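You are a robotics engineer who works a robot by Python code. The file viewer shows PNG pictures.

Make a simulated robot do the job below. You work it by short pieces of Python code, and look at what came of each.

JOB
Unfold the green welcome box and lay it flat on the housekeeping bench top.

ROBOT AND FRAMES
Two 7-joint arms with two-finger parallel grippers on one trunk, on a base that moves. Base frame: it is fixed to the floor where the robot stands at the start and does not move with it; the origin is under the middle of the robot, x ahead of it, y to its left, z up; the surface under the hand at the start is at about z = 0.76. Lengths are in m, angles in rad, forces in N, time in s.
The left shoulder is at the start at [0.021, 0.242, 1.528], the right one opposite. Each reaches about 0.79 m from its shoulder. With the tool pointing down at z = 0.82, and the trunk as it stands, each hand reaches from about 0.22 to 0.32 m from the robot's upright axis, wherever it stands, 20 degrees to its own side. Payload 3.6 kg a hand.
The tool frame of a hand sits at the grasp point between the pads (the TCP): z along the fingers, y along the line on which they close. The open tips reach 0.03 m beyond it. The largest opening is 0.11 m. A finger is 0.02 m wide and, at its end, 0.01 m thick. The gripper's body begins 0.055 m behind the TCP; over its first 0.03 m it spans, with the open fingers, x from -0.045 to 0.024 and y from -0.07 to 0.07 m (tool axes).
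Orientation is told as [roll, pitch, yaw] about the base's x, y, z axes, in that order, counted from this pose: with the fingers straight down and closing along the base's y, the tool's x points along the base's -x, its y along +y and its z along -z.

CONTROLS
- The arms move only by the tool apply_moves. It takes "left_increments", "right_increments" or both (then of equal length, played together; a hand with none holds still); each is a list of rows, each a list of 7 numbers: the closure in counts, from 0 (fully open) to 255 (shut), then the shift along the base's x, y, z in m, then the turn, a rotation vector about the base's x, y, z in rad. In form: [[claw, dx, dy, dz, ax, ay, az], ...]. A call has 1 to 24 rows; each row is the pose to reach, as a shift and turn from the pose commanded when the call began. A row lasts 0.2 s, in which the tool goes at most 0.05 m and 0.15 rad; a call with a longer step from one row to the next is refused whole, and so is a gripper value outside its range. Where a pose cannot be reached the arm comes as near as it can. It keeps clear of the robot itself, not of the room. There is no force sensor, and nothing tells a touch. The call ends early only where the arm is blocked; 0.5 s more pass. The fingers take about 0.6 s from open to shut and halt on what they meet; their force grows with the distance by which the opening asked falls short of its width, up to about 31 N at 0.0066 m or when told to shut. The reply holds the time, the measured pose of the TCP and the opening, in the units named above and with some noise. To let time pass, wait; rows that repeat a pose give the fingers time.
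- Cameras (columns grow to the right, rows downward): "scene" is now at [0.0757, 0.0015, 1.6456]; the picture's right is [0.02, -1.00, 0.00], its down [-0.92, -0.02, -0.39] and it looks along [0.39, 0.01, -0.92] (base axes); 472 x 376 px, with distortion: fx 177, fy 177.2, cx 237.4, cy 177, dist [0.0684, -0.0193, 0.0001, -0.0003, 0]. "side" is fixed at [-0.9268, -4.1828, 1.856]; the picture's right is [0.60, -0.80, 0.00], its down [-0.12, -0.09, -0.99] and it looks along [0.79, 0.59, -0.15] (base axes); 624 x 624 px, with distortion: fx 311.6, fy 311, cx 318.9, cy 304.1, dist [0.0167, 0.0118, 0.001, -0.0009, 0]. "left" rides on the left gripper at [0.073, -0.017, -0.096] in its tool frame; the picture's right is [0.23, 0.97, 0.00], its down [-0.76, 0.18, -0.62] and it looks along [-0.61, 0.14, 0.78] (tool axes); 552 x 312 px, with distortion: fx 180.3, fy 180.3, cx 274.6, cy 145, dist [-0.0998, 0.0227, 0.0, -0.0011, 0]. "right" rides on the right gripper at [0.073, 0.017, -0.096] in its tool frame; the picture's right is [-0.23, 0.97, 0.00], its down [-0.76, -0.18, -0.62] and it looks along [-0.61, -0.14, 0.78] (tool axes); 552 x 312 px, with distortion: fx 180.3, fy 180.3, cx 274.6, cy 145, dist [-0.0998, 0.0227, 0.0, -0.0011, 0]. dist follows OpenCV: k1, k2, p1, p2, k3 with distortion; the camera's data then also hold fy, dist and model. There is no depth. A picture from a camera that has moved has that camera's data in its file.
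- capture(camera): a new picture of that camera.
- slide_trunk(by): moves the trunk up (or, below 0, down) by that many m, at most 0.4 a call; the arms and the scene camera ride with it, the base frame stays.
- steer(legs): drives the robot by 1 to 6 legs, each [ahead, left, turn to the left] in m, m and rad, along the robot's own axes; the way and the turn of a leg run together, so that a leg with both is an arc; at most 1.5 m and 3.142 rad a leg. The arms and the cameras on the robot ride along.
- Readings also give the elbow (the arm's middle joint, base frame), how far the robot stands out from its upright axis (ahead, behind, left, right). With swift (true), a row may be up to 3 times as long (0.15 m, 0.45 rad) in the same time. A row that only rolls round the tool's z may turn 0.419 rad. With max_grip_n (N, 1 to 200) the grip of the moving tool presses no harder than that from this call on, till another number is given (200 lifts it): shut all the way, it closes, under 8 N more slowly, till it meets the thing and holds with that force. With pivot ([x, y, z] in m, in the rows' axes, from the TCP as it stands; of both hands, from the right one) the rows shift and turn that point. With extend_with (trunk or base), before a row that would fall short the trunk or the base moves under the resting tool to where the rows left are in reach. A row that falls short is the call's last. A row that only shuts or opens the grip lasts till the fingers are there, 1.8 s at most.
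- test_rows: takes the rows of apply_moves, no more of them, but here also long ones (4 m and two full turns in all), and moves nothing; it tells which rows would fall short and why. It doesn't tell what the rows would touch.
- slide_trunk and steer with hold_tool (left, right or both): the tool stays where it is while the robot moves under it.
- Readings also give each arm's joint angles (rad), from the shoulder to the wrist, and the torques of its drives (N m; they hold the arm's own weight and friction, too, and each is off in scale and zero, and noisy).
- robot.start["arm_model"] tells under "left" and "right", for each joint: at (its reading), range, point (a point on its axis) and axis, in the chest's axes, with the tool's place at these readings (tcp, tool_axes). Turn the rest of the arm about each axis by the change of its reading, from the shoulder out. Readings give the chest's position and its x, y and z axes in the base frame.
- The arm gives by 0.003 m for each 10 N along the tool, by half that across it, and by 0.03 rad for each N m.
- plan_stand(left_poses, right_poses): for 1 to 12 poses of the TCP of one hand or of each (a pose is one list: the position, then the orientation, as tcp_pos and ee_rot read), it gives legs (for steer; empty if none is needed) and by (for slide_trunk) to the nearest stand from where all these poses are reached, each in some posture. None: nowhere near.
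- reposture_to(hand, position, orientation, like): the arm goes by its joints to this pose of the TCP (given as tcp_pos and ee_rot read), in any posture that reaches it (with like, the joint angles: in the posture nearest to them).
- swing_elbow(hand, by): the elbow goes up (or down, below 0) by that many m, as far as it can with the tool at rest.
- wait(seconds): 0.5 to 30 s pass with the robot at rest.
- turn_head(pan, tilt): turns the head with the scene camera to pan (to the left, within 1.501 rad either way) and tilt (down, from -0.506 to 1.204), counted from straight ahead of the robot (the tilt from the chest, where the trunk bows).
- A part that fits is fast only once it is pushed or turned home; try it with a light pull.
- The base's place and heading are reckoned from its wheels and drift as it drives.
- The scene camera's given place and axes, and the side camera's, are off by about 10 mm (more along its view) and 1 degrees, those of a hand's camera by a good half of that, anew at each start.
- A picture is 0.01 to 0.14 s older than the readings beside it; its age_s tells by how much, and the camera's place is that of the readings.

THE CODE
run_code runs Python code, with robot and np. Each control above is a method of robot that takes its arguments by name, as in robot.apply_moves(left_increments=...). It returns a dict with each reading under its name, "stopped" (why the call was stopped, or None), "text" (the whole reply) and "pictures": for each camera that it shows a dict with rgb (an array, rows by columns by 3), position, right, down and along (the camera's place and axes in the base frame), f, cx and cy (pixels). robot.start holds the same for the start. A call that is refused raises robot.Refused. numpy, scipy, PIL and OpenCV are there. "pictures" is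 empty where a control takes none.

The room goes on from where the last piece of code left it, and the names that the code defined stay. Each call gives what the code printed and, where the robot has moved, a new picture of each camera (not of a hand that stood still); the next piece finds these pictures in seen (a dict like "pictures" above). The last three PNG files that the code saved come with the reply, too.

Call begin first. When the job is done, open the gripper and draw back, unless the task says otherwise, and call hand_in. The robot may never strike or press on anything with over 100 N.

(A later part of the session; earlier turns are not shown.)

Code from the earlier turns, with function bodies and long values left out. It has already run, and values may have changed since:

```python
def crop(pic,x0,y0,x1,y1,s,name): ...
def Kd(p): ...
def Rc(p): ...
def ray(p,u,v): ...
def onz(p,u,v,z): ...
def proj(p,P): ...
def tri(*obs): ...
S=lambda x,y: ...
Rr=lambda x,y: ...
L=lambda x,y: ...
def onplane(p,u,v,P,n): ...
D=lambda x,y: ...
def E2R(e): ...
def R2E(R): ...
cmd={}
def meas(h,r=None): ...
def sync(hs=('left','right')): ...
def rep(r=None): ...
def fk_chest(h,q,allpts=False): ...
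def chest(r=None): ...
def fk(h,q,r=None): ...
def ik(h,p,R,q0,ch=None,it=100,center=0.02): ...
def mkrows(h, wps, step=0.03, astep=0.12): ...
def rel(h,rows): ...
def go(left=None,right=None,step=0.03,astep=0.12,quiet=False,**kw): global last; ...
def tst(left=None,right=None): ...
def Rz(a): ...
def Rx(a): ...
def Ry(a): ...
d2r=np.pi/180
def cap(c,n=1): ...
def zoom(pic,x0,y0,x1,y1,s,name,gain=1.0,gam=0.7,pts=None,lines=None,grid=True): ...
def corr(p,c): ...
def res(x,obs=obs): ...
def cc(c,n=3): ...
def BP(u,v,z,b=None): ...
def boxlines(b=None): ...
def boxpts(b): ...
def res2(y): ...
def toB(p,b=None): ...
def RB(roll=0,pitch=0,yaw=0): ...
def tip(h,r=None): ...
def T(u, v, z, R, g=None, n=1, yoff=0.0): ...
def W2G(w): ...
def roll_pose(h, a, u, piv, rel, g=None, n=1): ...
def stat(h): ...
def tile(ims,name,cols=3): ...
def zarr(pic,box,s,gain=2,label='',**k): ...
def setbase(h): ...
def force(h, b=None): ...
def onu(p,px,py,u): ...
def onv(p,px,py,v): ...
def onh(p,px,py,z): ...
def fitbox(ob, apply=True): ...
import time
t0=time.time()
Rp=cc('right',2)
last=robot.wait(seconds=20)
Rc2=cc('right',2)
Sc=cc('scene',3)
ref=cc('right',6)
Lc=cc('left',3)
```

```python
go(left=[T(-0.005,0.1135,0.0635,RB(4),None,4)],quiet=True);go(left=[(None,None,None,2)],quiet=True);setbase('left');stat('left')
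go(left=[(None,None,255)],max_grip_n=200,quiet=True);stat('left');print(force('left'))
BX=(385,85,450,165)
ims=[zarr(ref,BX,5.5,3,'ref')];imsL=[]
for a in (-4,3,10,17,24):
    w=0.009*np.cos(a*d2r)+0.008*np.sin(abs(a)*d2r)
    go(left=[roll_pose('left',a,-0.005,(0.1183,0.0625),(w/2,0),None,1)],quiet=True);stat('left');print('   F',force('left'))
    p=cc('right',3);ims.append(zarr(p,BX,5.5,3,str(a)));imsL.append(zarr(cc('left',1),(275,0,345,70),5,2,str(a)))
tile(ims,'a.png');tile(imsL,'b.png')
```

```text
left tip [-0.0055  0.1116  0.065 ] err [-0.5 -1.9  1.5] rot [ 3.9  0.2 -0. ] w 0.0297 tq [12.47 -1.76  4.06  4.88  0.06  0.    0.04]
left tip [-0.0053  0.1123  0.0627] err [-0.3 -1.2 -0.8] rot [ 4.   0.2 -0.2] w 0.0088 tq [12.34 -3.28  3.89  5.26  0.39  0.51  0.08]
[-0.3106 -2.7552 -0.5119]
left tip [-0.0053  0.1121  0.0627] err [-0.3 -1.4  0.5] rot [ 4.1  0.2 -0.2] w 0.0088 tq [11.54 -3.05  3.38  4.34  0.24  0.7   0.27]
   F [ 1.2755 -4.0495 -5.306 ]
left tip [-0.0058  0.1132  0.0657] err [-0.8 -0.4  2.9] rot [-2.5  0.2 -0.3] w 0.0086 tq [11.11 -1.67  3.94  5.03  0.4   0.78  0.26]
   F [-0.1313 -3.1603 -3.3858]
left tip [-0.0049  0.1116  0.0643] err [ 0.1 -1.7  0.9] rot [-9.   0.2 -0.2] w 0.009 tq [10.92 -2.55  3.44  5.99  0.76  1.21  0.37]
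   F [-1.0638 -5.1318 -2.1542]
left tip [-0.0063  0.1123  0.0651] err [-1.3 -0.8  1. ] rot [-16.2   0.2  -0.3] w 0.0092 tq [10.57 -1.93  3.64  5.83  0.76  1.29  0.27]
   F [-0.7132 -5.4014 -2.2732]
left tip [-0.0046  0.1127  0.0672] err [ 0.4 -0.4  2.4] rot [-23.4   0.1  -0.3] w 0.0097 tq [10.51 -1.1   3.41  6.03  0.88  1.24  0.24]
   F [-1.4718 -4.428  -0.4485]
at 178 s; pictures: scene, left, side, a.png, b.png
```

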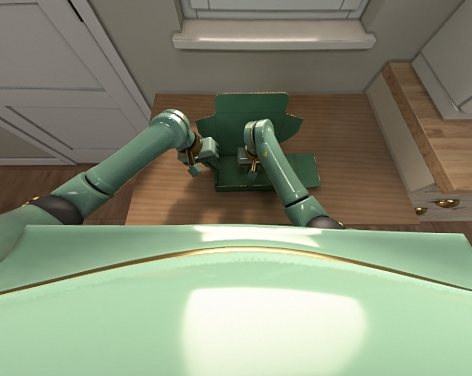

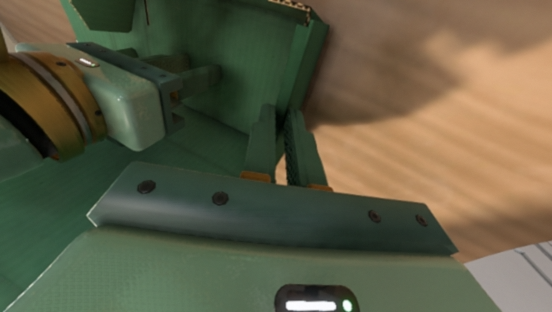

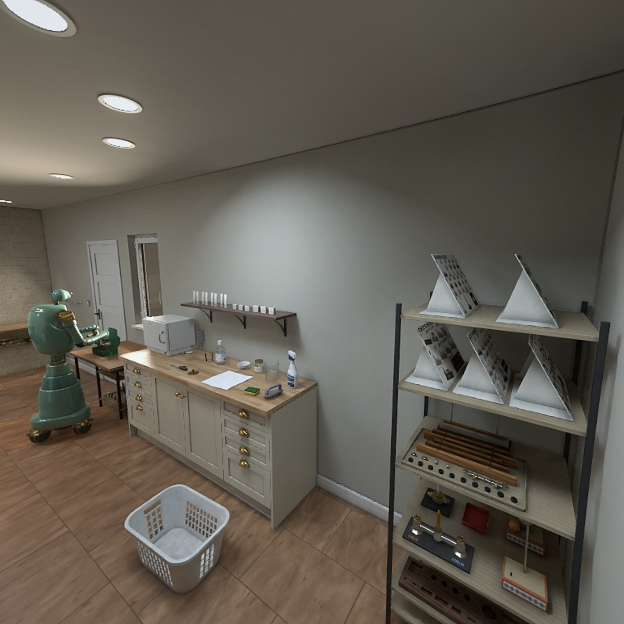

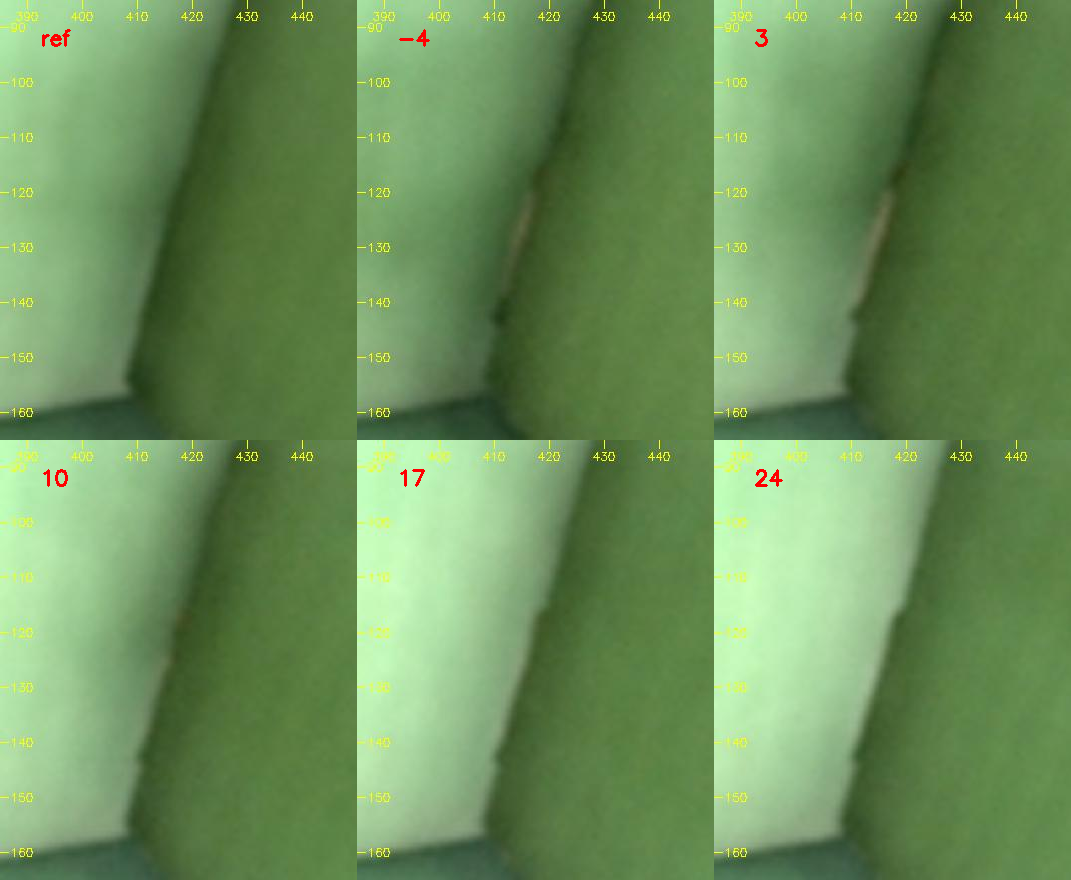

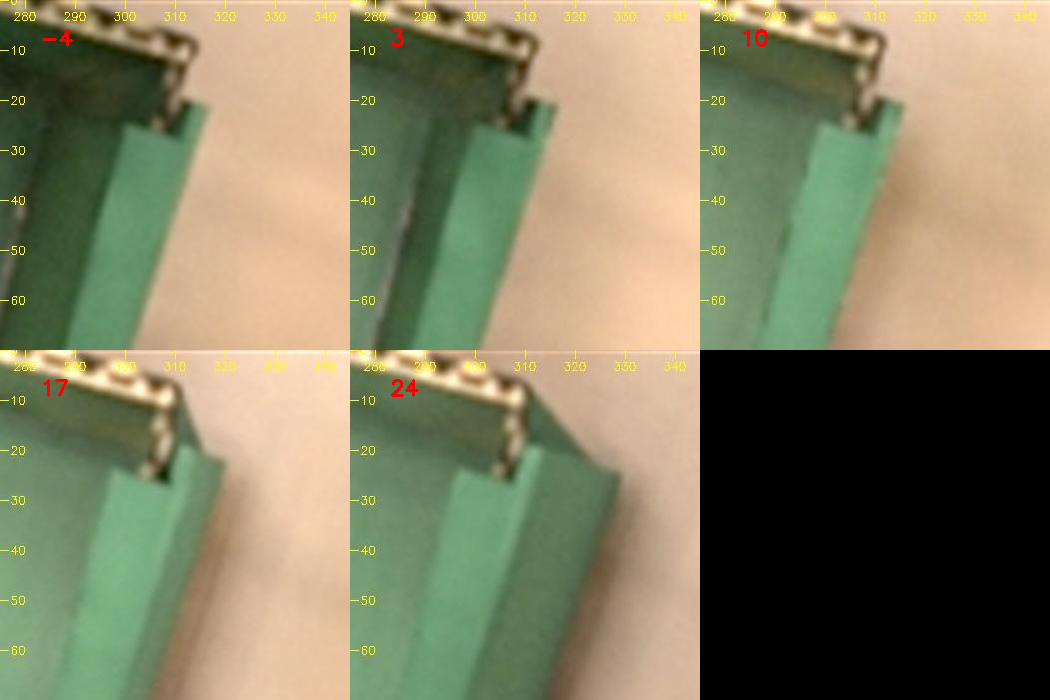

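```python
def footx(p,row=100):
    g=p['rgb'][row-3:row+4,370:460].mean((0,2));d=g[:-2]-g[2:];return 371+int(np.argmax(d))
ims=[];print('now',footx(cc('right',2)))
done=False
for cyc in range(3):
    go(left=[(None,None,W2G(0.024),3)],quiet=True)
    go(left=[T(-0.005,0.1135,0.0635,RB(10),None,4),(None,None,None,1)],quiet=True)
    ims.append(zarr(cc('right',3),BX,4,3,'open%d'%cyc))
    go(left=[(None,None,255)],quiet=True)
    for a in (-3,4,11,18,24):
        w=0.009*np.cos(a*d2r)+0.008*np.sin(abs(a)*d2r)
        go(left=[roll_pose('left',a,-0.005,(0.1190,0.0625),(w/2,0),None,1)],quiet=True)
        p=cc('right',2);print(cyc,a,tip('left'),last['left_grip_width'],force('left'),footx(p))
        if a in(4,11,24):ims.append(zarr(p,BX,4,3,str(a)))
    if footx(p)<417:done=True;break
tile(ims,'a.png',4)
```

```text
now 423
0 -3 [-0.0064  0.113   0.0642] 0.0084 [ 0.3106 -1.6833 -6.0599] 421
0 4 [-0.0057  0.1122  0.0658] 0.0083 [ 0.2669 -1.4431 -8.2471] 421
0 11 [-0.0059  0.111   0.0661] 0.0092 [ 1.0653 -1.8883 -4.6728] 413
0 18 [-0.0061  0.1118  0.0659] 0.0097 [-1.8044 -0.3418 -3.2121] 408
0 24 [-0.0051  0.1122  0.0678] 0.0098 [-0.5674  2.0063 -1.9516] 401
at 185 s; pictures: scene, side, a.png
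```

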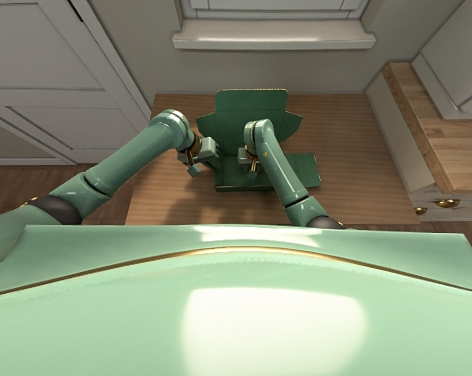

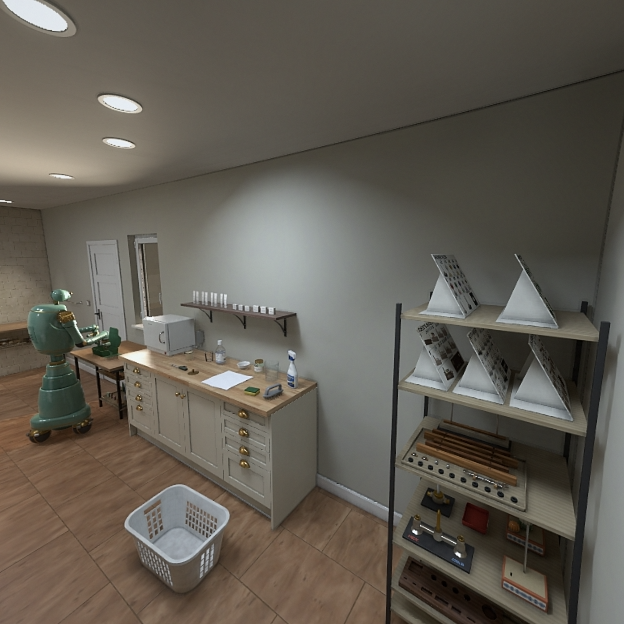

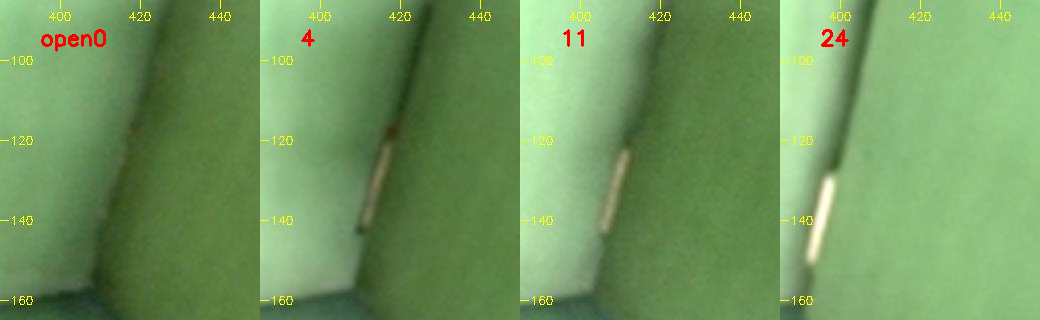

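```python
for a in (31,38,45):
    w=max(last['left_grip_width'],0.009)+0.0005
    ok=go(left=[roll_pose('left',a,-0.005,(0.1190,0.064),(w/2,0),None,1)],quiet=True);stat('left')
    if not ok:break
go(left=[(None,None,W2G(0.025),3)],quiet=True)
p,R=cmd['left'];go(left=[(p-R[:,2]*0.04,R),T(-0.01,0.18,0.125,RB(-15))],quiet=True)
go(right=[T(0.003,-0.021,0.012,RB(),None,3),T(0.003,-0.06,0.010,RB(),None,3)],quiet=True);setbase('right')
go(right=[T(0.001,-0.061,-0.002,RB(),None,3)],quiet=True);print(force('right'),tip('right'))
Lc=cc('left',2);Rc_=cc('right',2)
zoom(Lc,120,0,340,190,4.5,'a.png',gain=2,lines=boxlines());zoom(Rc_,352,0,552,230,4,'b.png',gain=2.5)
```

```text
left tip [-0.006   0.112   0.0683] err [-1.  -2.6  1.7] rot [-30.6  -0.1  -0.3] w 0.0102 tq [9.49 1.82 3.46 5.03 0.6  0.42 0.25]
left tip [-0.0065  0.1122  0.0696] err [-1.5 -2.6  2.3] rot [-37.6   0.   -0.1] w 0.0095 tq [ 9.11  3.77  3.57  4.33 -0.03  0.32  0.15]
left tip [-0.0049  0.1121  0.0707] err [ 0.1 -3.3  3.1] rot [-44.9  -0.2  -0.3] w 0.0086 tq [ 7.9   3.83  3.66  3.52 -0.06  0.23  0.23]
[-0.994  -0.5237 -7.4446] [ 0.0031 -0.0598  0.0023]
at 193 s; pictures: scene, right, left, side, a.png, b.png
```

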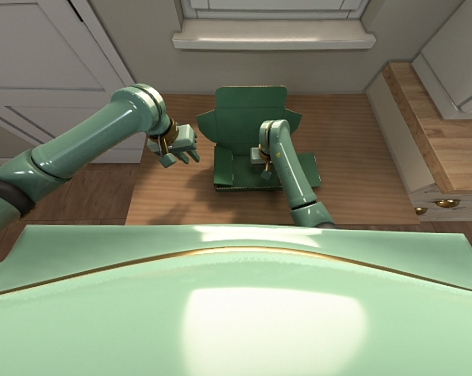

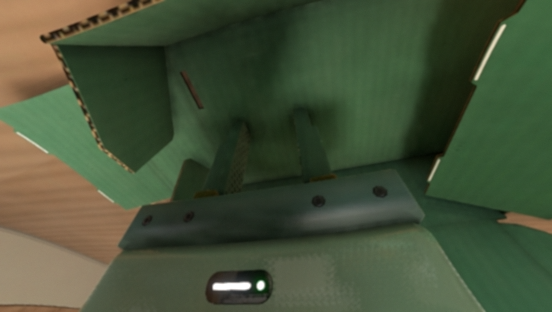

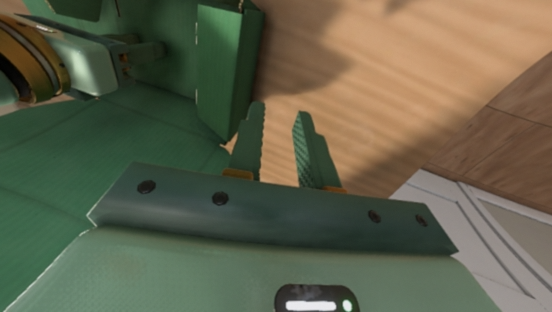

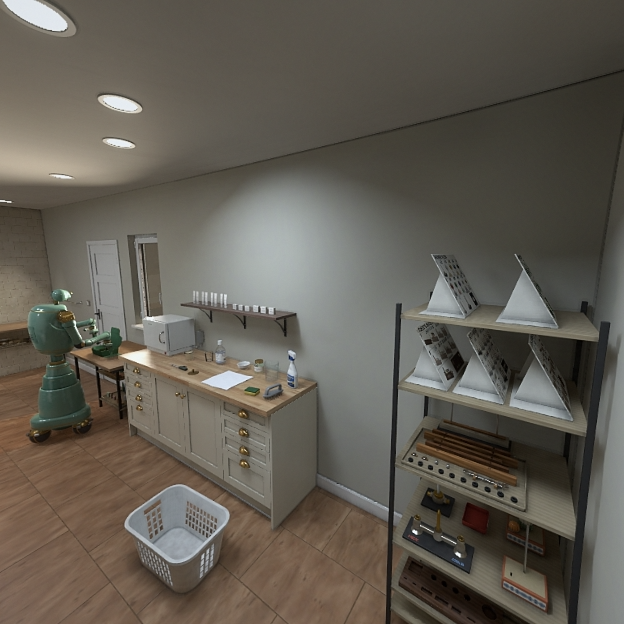

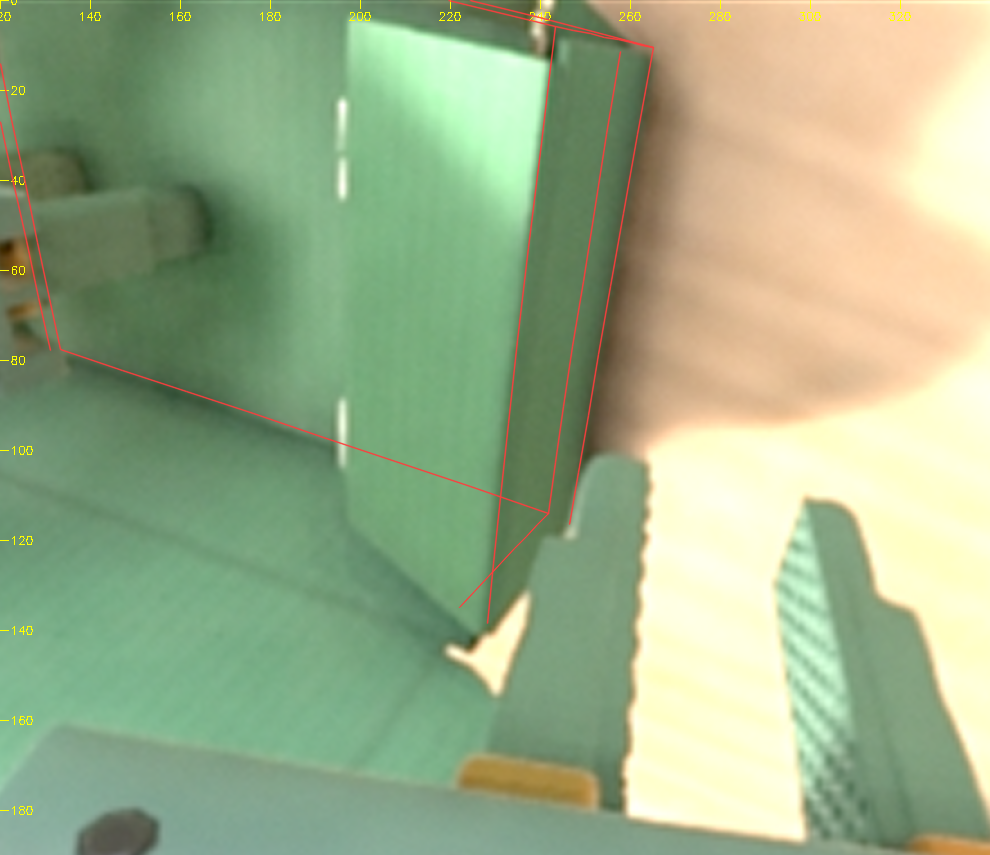

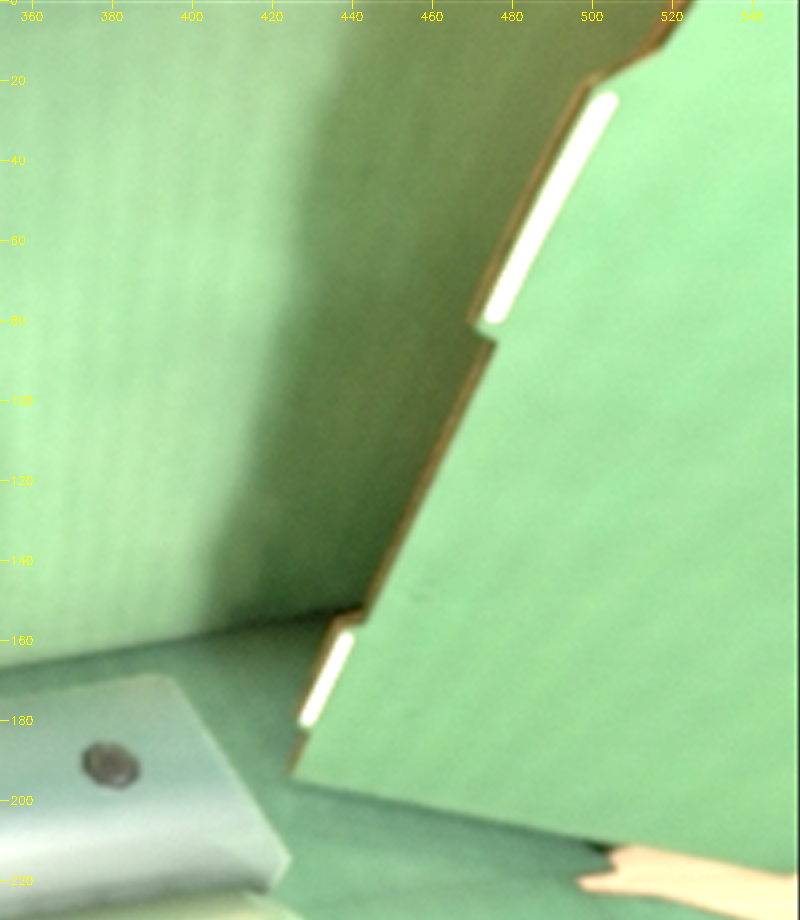

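```python
print(toB(tri((Lc,197.5,116),(Rc_,425,194))[0]),toB(tri((Lc,196,44),(Rc_,475,81))[0]))
for a in (35,45,52):
    p=T(0.0,0.07,0.02,RB(a));print(ik('right',p[0],p[1],last['right_joint angles']),tst(right=[T(0.0,-0.03,0.07,RB()),T(0,0.03,0.06,RB(a)),p]))
for a in (20,35,45):
    p=T(0.0,0.06,0.04,RB(a));print(ik('left',p[0],p[1],last['left_joint angles']))
Sc=cc('scene',3);zoom(Sc,190,80,340,200,7,'c.png',gain=1.8)
```

```text
[0.0707 0.0565 0.0484] [-0.0248  0.0542  0.0481]
(array([ 0.2238, -0.4014, -0.0013,  1.4484,  2.714 ,  1.9458,  2.5139]), np.float64(0.004492940352588268), np.float64(0.007999299723736086)) right hand would fall short: row 2, 3 (row 2: the arm would meet the robot's body; short by 0.007 m and 0.087 rad; another posture of the arm reaches the last pose; with extend_with the robot looks for a place from which the rows are in reach)
(array([ 0.2369, -0.4014,  0.1367,  1.3981,  2.8482,  1.9576,  2.3769]), np.float64(0.010388991478082706), np.float64(0.01834978402736215)) right hand would fall short: row 2, 3 (row 2: the arm would meet the robot's body; short by 0.014 m and 0.262 rad; another posture of the arm reaches the last pose; with extend_with the robot looks for a place from which the rows are in reach)
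(array([ 0.2649, -0.4014,  0.2694,  1.3402,  2.8623,  1.9981,  2.2426]), np.float64(0.02996542067013033), np.float64(0.0686516911621603)) right hand would fall short: row 2, 3 (row 2: the arm would meet the robot's body; short by 0.019 m and 0.384 rad; another posture of the arm reaches the last pose; with extend_with the robot looks for a place from which the rows are in reach)
(array([ 1.1051, -0.0061, -1.6729,  1.2335,  1.6872, -2.0392,  2.0824]), np.float64(3.06884301130794e-16), np.float64(4.4392506977177184e-16))
(array([ 1.0827, -0.2352, -1.7462,  0.879 ,  1.7947, -2.2611,  2.1311]), np.float64(1.2558487442844619e-16), np.float64(1.2502312613553141e-16))
(array([ 0.9468, -0.4014, -1.5443,  0.4426,  1.4967, -2.3807,  2.001 ]), np.float64(0.034546612270383394), np.float64(0.05744462192352175))
at 193 s; pictures: scene, side, c.png
```

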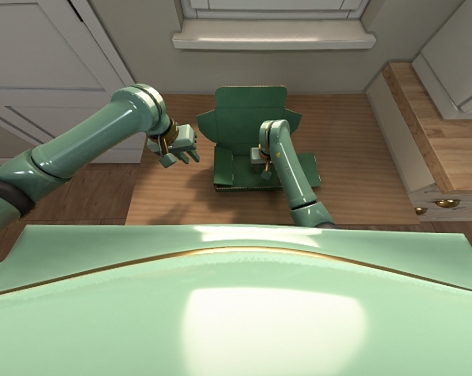

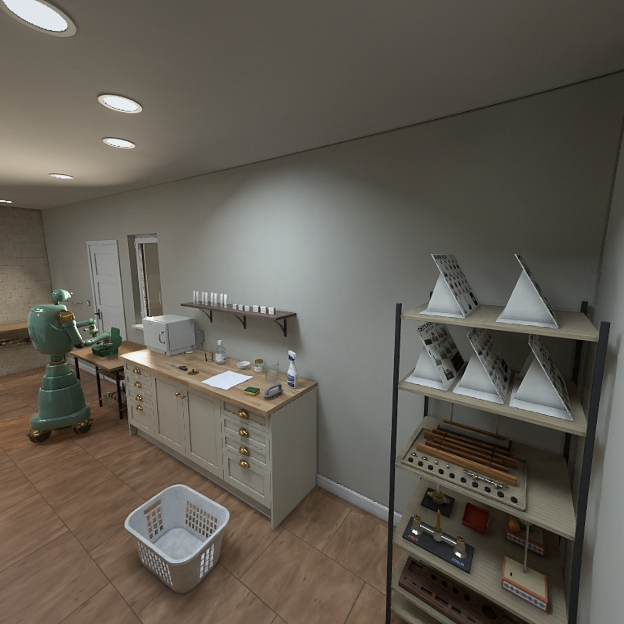

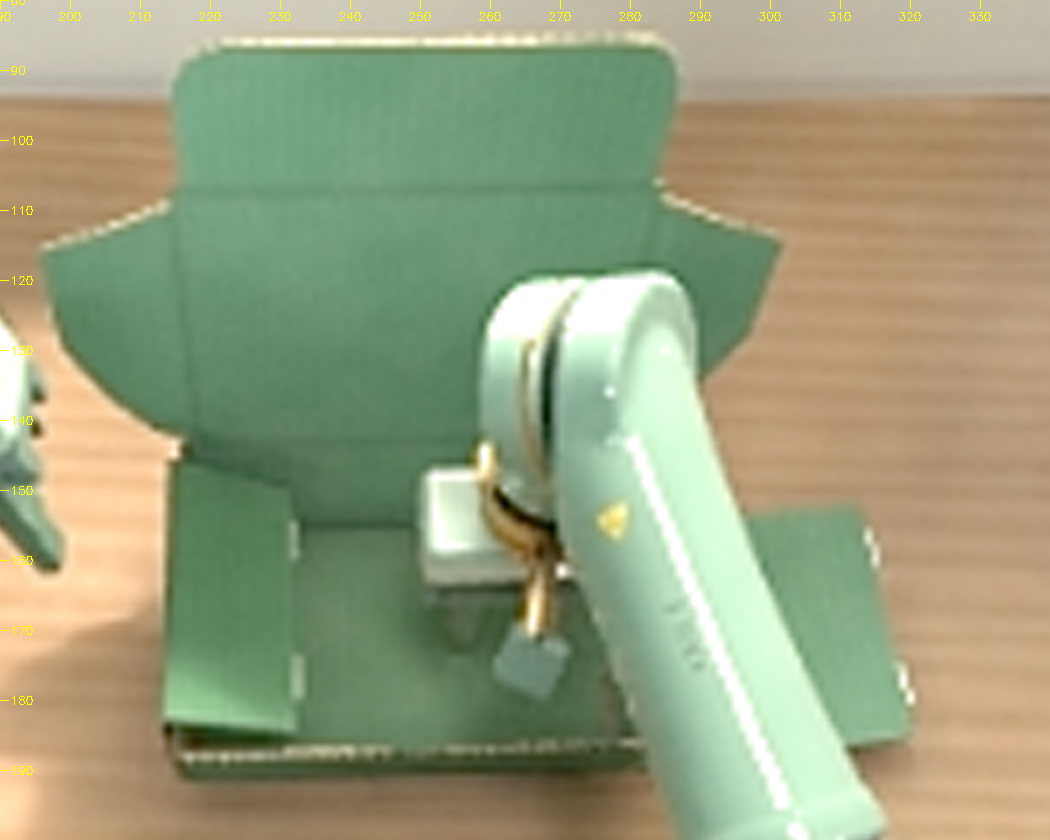

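```python
go(right=[T(0.0,-0.06,0.02,RB(),None,2),T(-0.005,-0.06,0.095,RB()),T(-0.005,-0.205,0.095,RB(),W2G(0.025)),T(0,-0.205,0.010,RB())],quiet=True);setbase('right')
go(right=[T(-0.002,-0.205,-0.005,RB(),None,3)],quiet=True);print(tip('right'),force('right'))
go(left=[T(-0.005,0.10,0.125,RB(0),255),T(0,0.025,0.10,RB(15)),T(0,0.03,0.06,RB(20)),T(0,0.040,0.028,RB(20))],quiet=True);setbase('left');stat('left')
ims=[zarr(cc('left',1),(170,0,420,190),1.5,2,'start')]
for v,z in ((0.052,0.031),(0.058,0.045),(0.068,0.058),(0.082,0.068),(0.10,0.074)):
    go(left=[T(0,v,z,RB(20),None,2)],quiet=True);print(tip('left'),force('left'))
    ims.append(zarr(cc('left',1),(170,0,420,190),1.5,2,str(v)))
    if np.linalg.norm(force('left'))>12:break
tile(ims,'a.png',3)
```

```text
[ 0.0015 -0.2034  0.002 ] [  3.2717   1.2929 -21.5696]
left tip [0.0005 0.0388 0.0293] err [ 0.5 -1.2  1.3] rot [20.2 -0.1  0.1] w 0.0001 tq [13.41 -4.72  3.73  4.02  0.02 -0.23  0.04]
[-0.0008  0.0498  0.0324] [-0.1704 -0.0869  0.5862]
[-0.0018  0.0537  0.0478] [0.4658 5.1225 0.6625]
[-0.0006  0.0624  0.061 ] [ 0.6721  7.5762 -2.2297]
[-0.0011  0.08    0.0682] [-0.034   1.5488  1.468 ]
[-0.0012  0.0996  0.0751] [-0.673   1.9365  1.7076]
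at 203 s; pictures: scene, right, left, side, a.png
```

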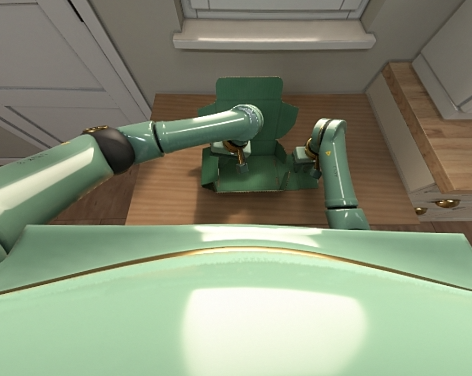

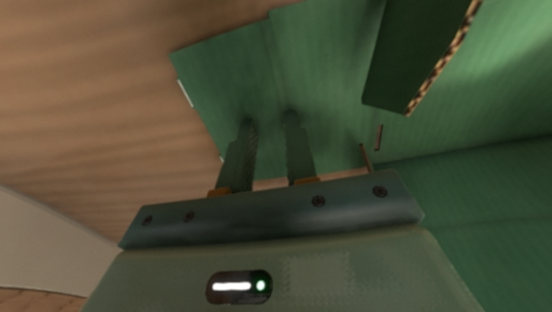

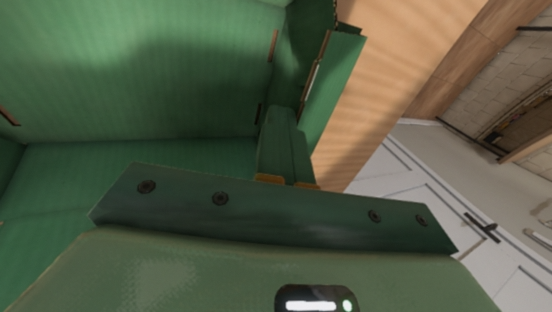

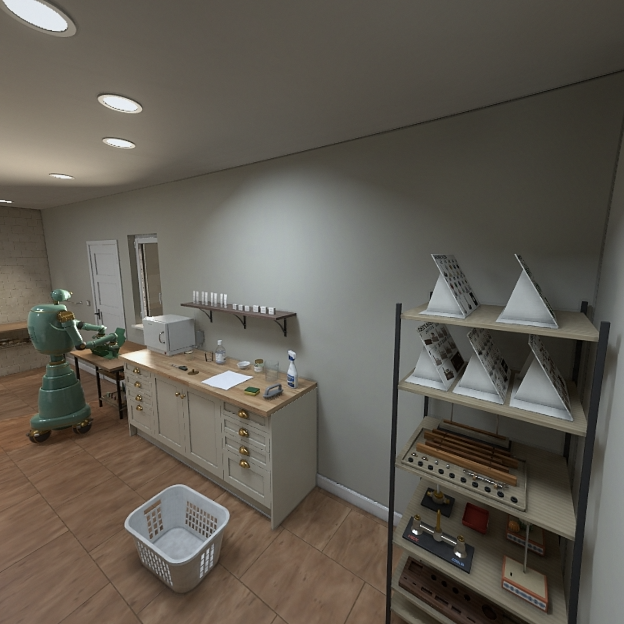

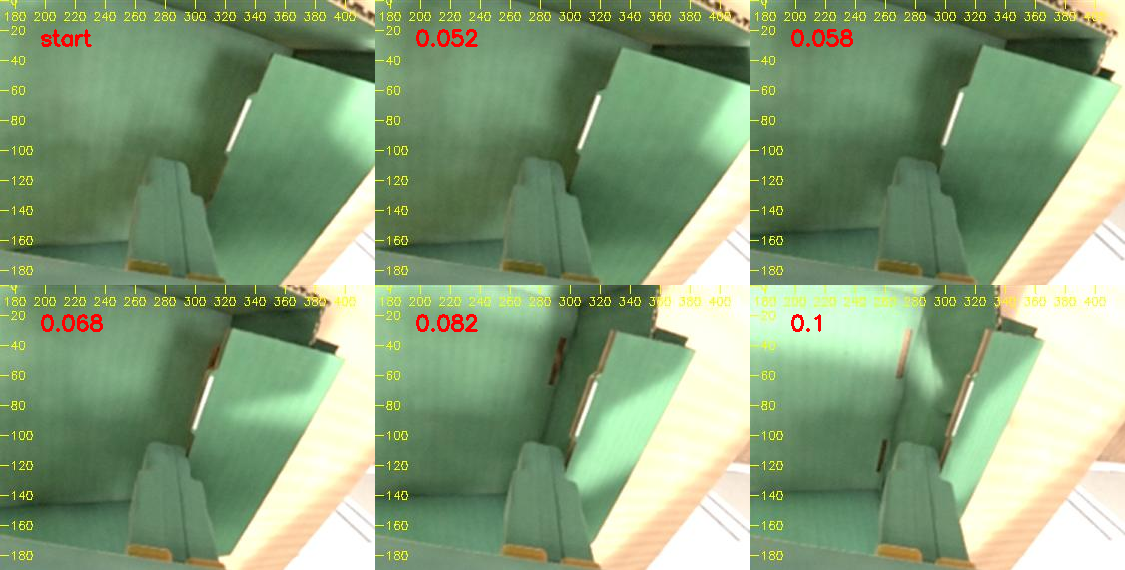

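```python
ims=[]
for v,z,a in ((0.12,0.076,15),(0.14,0.068,10),(0.162,0.052,5),(0.19,0.04,0),(0.215,0.028,0),(0.225,0.015,0)):
    go(left=[T(0.003,v,z,RB(a),None,2)],quiet=True);print(tip('left'),force('left'))
    ims.append(zarr(cc('left',1),(150,0,400,190),1.5,2,str(v)))
tile(ims,'a.png',3)
Sc=cc('scene',3);zoom(Sc,160,60,340,210,6,'c.png',gain=1.8)
```

```text
[0.0029 0.1172 0.0763] [-0.7188  2.0245  1.3782]
[0.0028 0.1393 0.0689] [ 0.1172  2.0069 -0.5408]
[0.0013 0.1598 0.0536] [-0.6429  2.2919 -0.2739]
[0.0011 0.189  0.0411] [-0.9092  3.5926  0.3977]
[0.0024 0.2132 0.0289] [-2.1637  4.3448  2.3672]
[0.0028 0.2227 0.0171] [-1.7262  4.156   0.1361]
at 208 s; pictures: scene, left, side, a.png, c.png
```

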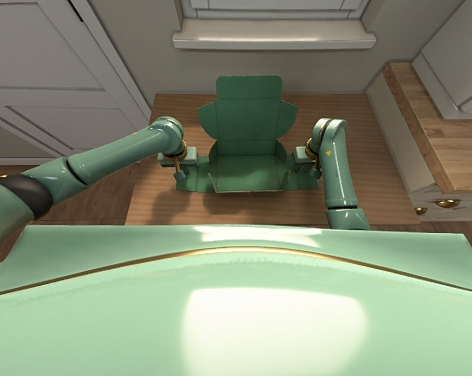

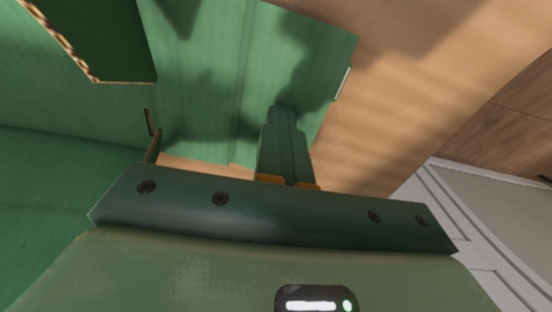

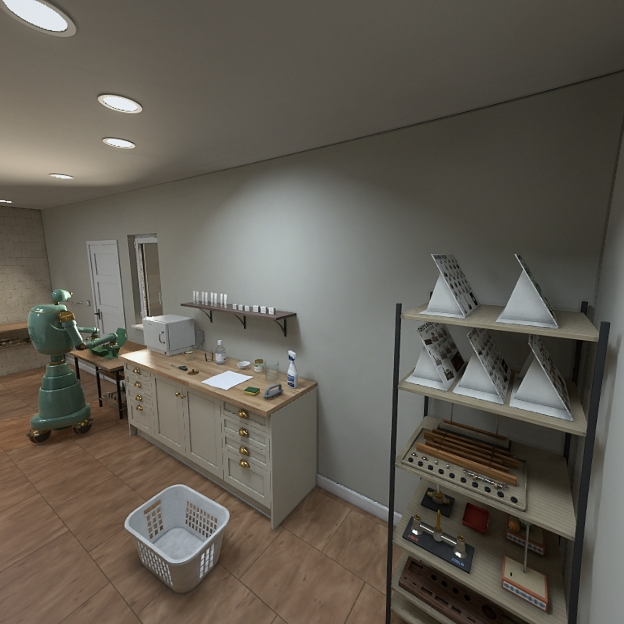

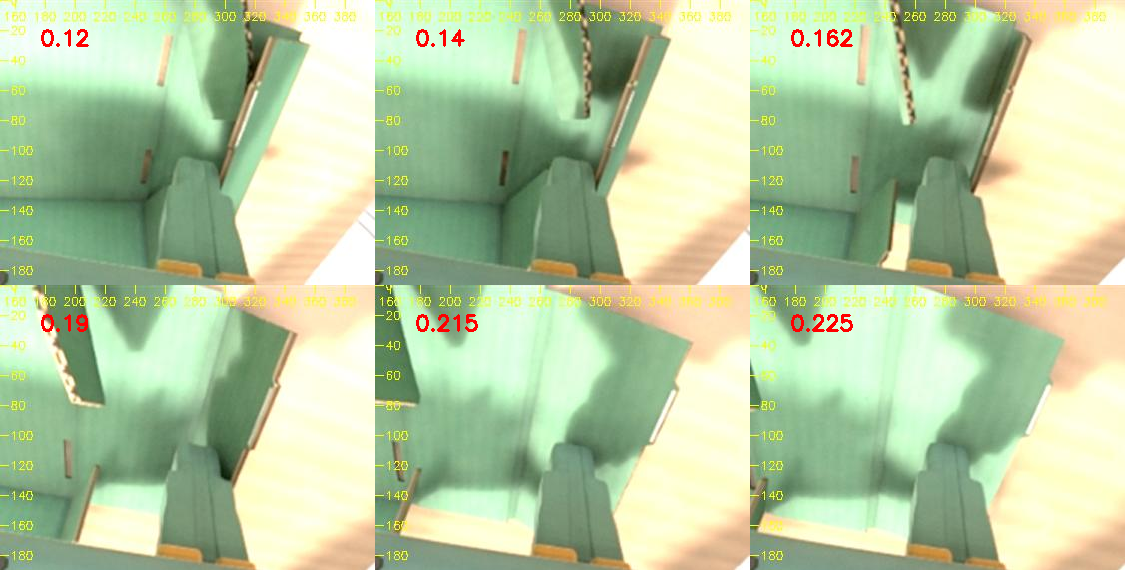

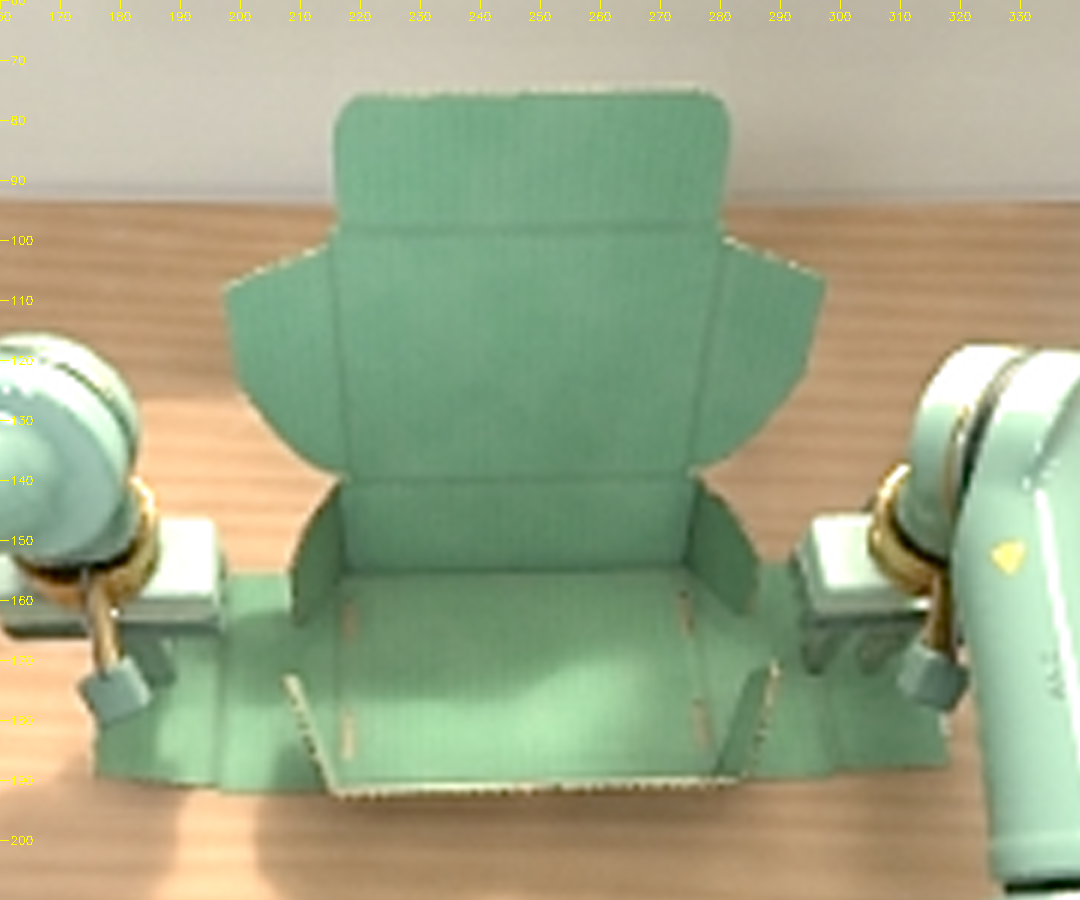

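```python
go(left=[T(0,0.205,0.012,RB(),W2G(0.025),3),T(0,0.205,0.008,RB(),None,2)],quiet=True);setbase('left')
go(left=[T(-0.002,0.207,-0.007,RB(),None,3)],quiet=True);print(tip('left'),force('left'))
Lp=cc('left',2);Rp=cc('right',2);zoom(Lp,110,0,410,190,3.3,'a.png',gain=1.5);zoom(Rp,140,0,440,190,3.3,'b.png',gain=2)
last=robot.wait(seconds=10)
print(onh(Lp,*proj(Lp,BP(0,0.185,0.003))[0],0.003))
```

```text
[-0.0005  0.2033  0.0027] [  0.2894   0.3847 -20.5159]
[-0.     0.185  0.003]
at 220 s; pictures: scene, left, side, a.png, b.png
```

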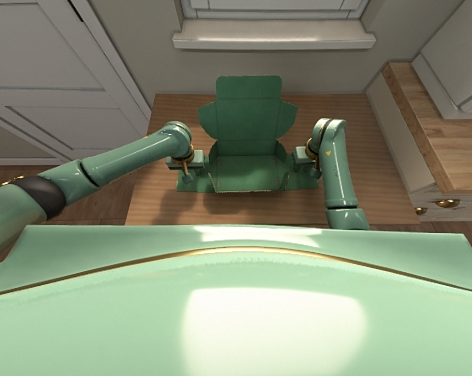

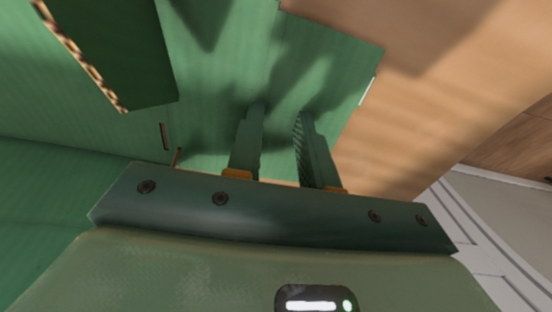

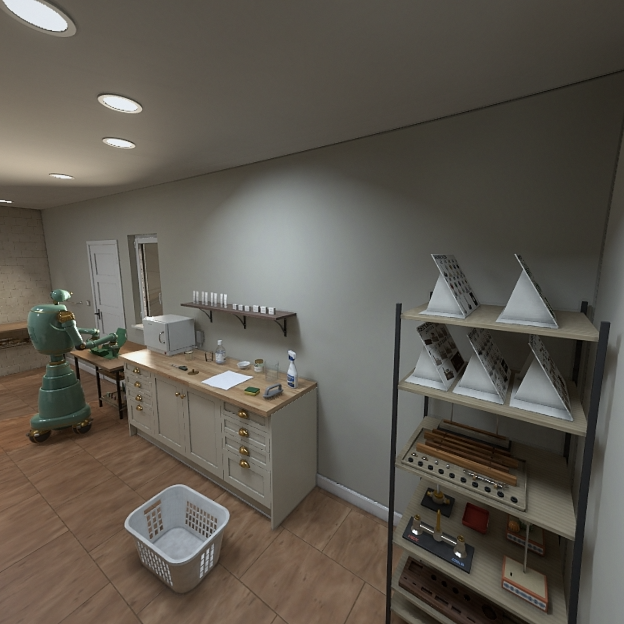

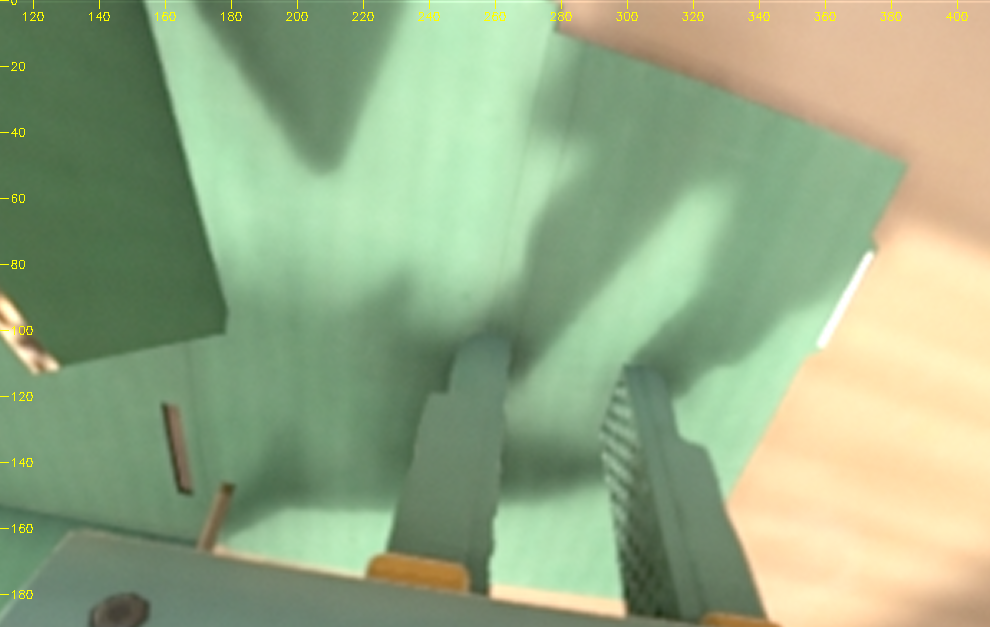

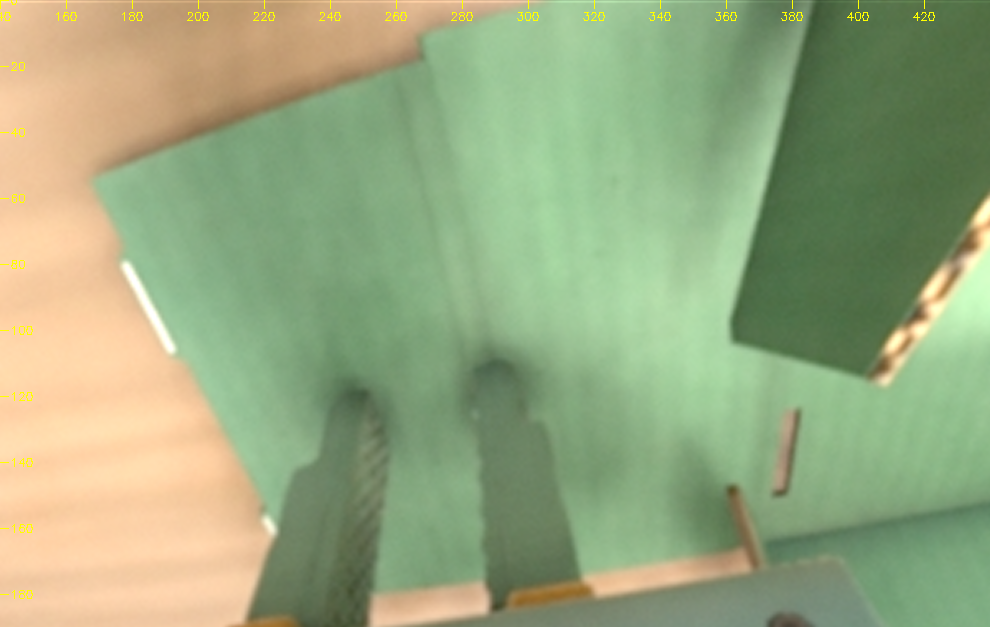

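```python
go(right=[T(0,-0.205,0.012,RB(),None,3),T(-0.005,-0.21,0.12,RB()),T(0.0,-0.02,0.125,RB(0,-10),255),T(0.05,-0.02,0.06,RB(0,-20))],quiet=True);setbase('right');stat('right')
ims=[]
for u,z in ((0.085,0.052),(0.103,0.044),(0.116,0.03),(0.124,0.016),(0.126,0.008)):
    ok=go(right=[T(u,-0.02,z,RB(0,-20),None,3)],quiet=True);print(tip('right'),force('right'))
    ims.append(zarr(cc('scene',1),(160,60,340,210),2,1.6,str(u)))
    if not ok:break
tile(ims,'a.png',3)
```

```text
right tip [ 0.0514 -0.0188  0.06  ] err [1.4 1.2 0. ] rot [  0.4 -19.8  -0.4] w 0.0 tq [ 9.77 -4.45  0.22  6.69 -0.1  -0.2   0.02]
[ 0.0875 -0.0194  0.0522] [-0.2129  0.2692  2.0687]
[ 0.1034 -0.0192  0.0465] [1.0323 0.0799 1.3092]
[ 0.1181 -0.0211  0.0318] [0.12   0.2601 2.7871]
!! None ["right hand out of reach, approached as far as the arm can: row 2 (row 2: the arm would meet the robot's body; short by 0.008 m and 0.0 rad)"]
t 228.7 stopped None
  left [ 0.392  -0.0287  0.7926] [-0.003 -0.001  0.058] w 0.025 err [ 1.7 -3.6  9.6] elbow [0.2095 0.1909 1.0308] q [ 0.64  0.57 -1.1   1.68  1.3  -1.78  1.56]
  right [ 0.515  -0.2448  0.8165] [ 0.005 -0.344  0.056] w 0.0 err [-4.5 -0.2 12.3] elbow [ 0.1886 -0.3694  0.9839] q [ 0.46 -0.2  -0.38  1.29  2.49  1.66  3.  ]
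[ 0.1193 -0.0198  0.0283] [0.2885 0.7951 2.2556]
at 229 s; pictures: scene, right, side, a.png
```

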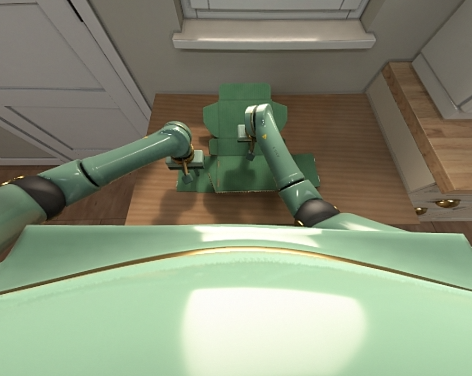

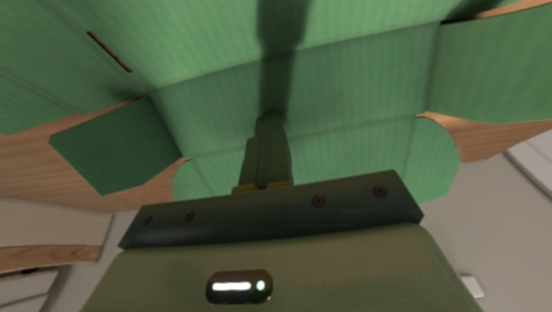

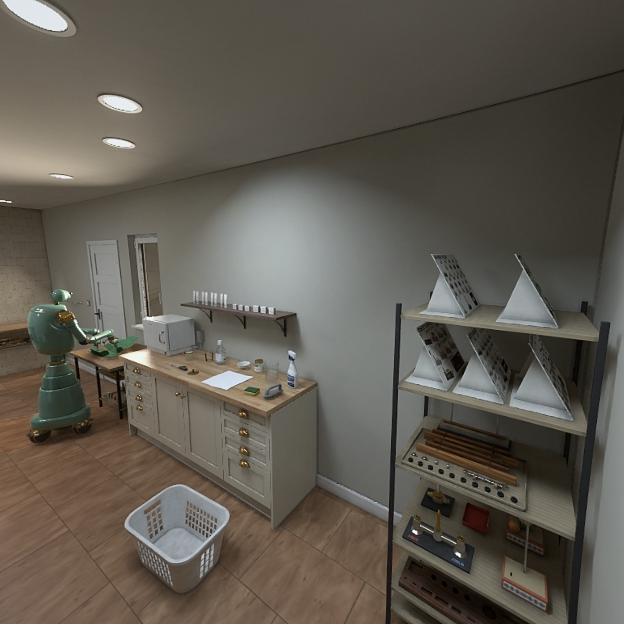

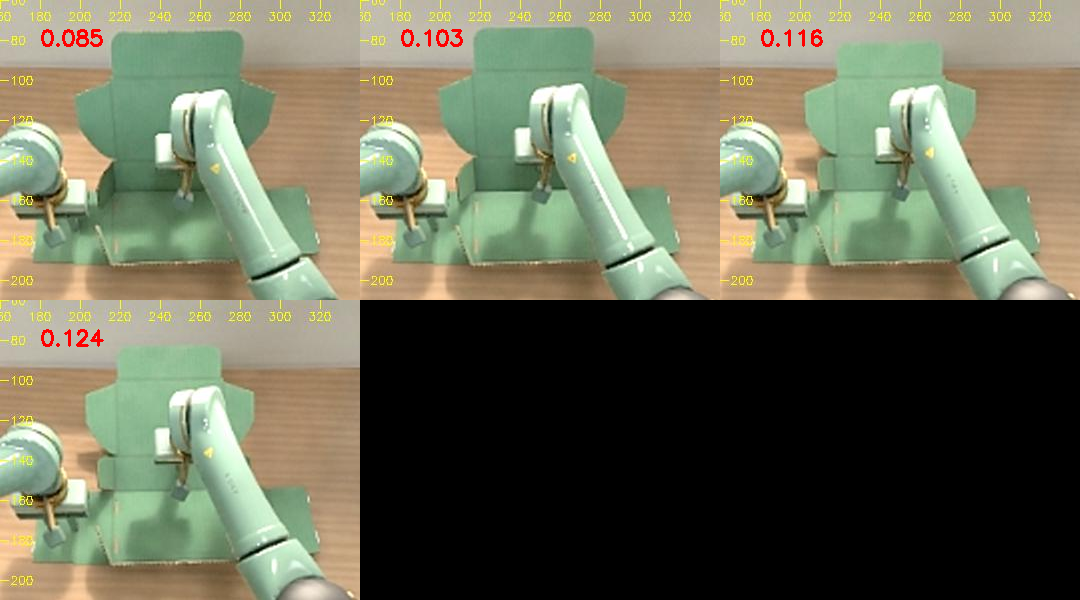

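```python
go(right=[T(0.105,-0.05,0.06,RB(0,-10,15)),T(0.105,-0.07,0.06,RB(0,-10,35))],quiet=True);stat('right');sync(['right']);rep()
print(tst(right=[T(0.125,-0.07,0.0,RB(0,-10,35))]))
Sc=cc('scene',2);zoom(Sc,160,60,340,210,6,'c.png',gain=1.6)
```

```text
right tip [ 0.1061 -0.07    0.0593] err [ 1.1 -0.  -0.7] rot [ -0.  -10.3  35.6] w 0.0 tq [12.87 -2.75  0.36  6.69  0.14 -0.06  0.03]
t 230.4 stopped None
  left [ 0.392  -0.0287  0.7926] [-0.003 -0.001  0.058] w 0.0249 err [ 1.7 -3.6  9.6] elbow [0.2081 0.191  1.0318] q [ 0.64  0.57 -1.1   1.68  1.3  -1.78  1.55]
  right [ 0.5108 -0.2984  0.8488] [ 0.    -0.179  0.682] w 0.0 err [0. 0. 0.] elbow [ 0.2109 -0.3992  0.9895] q [ 0.53 -0.1  -0.26  1.38  2.54  2.04  2.07]
every row is in reach
at 230 s; pictures: scene, right, side, c.png
```

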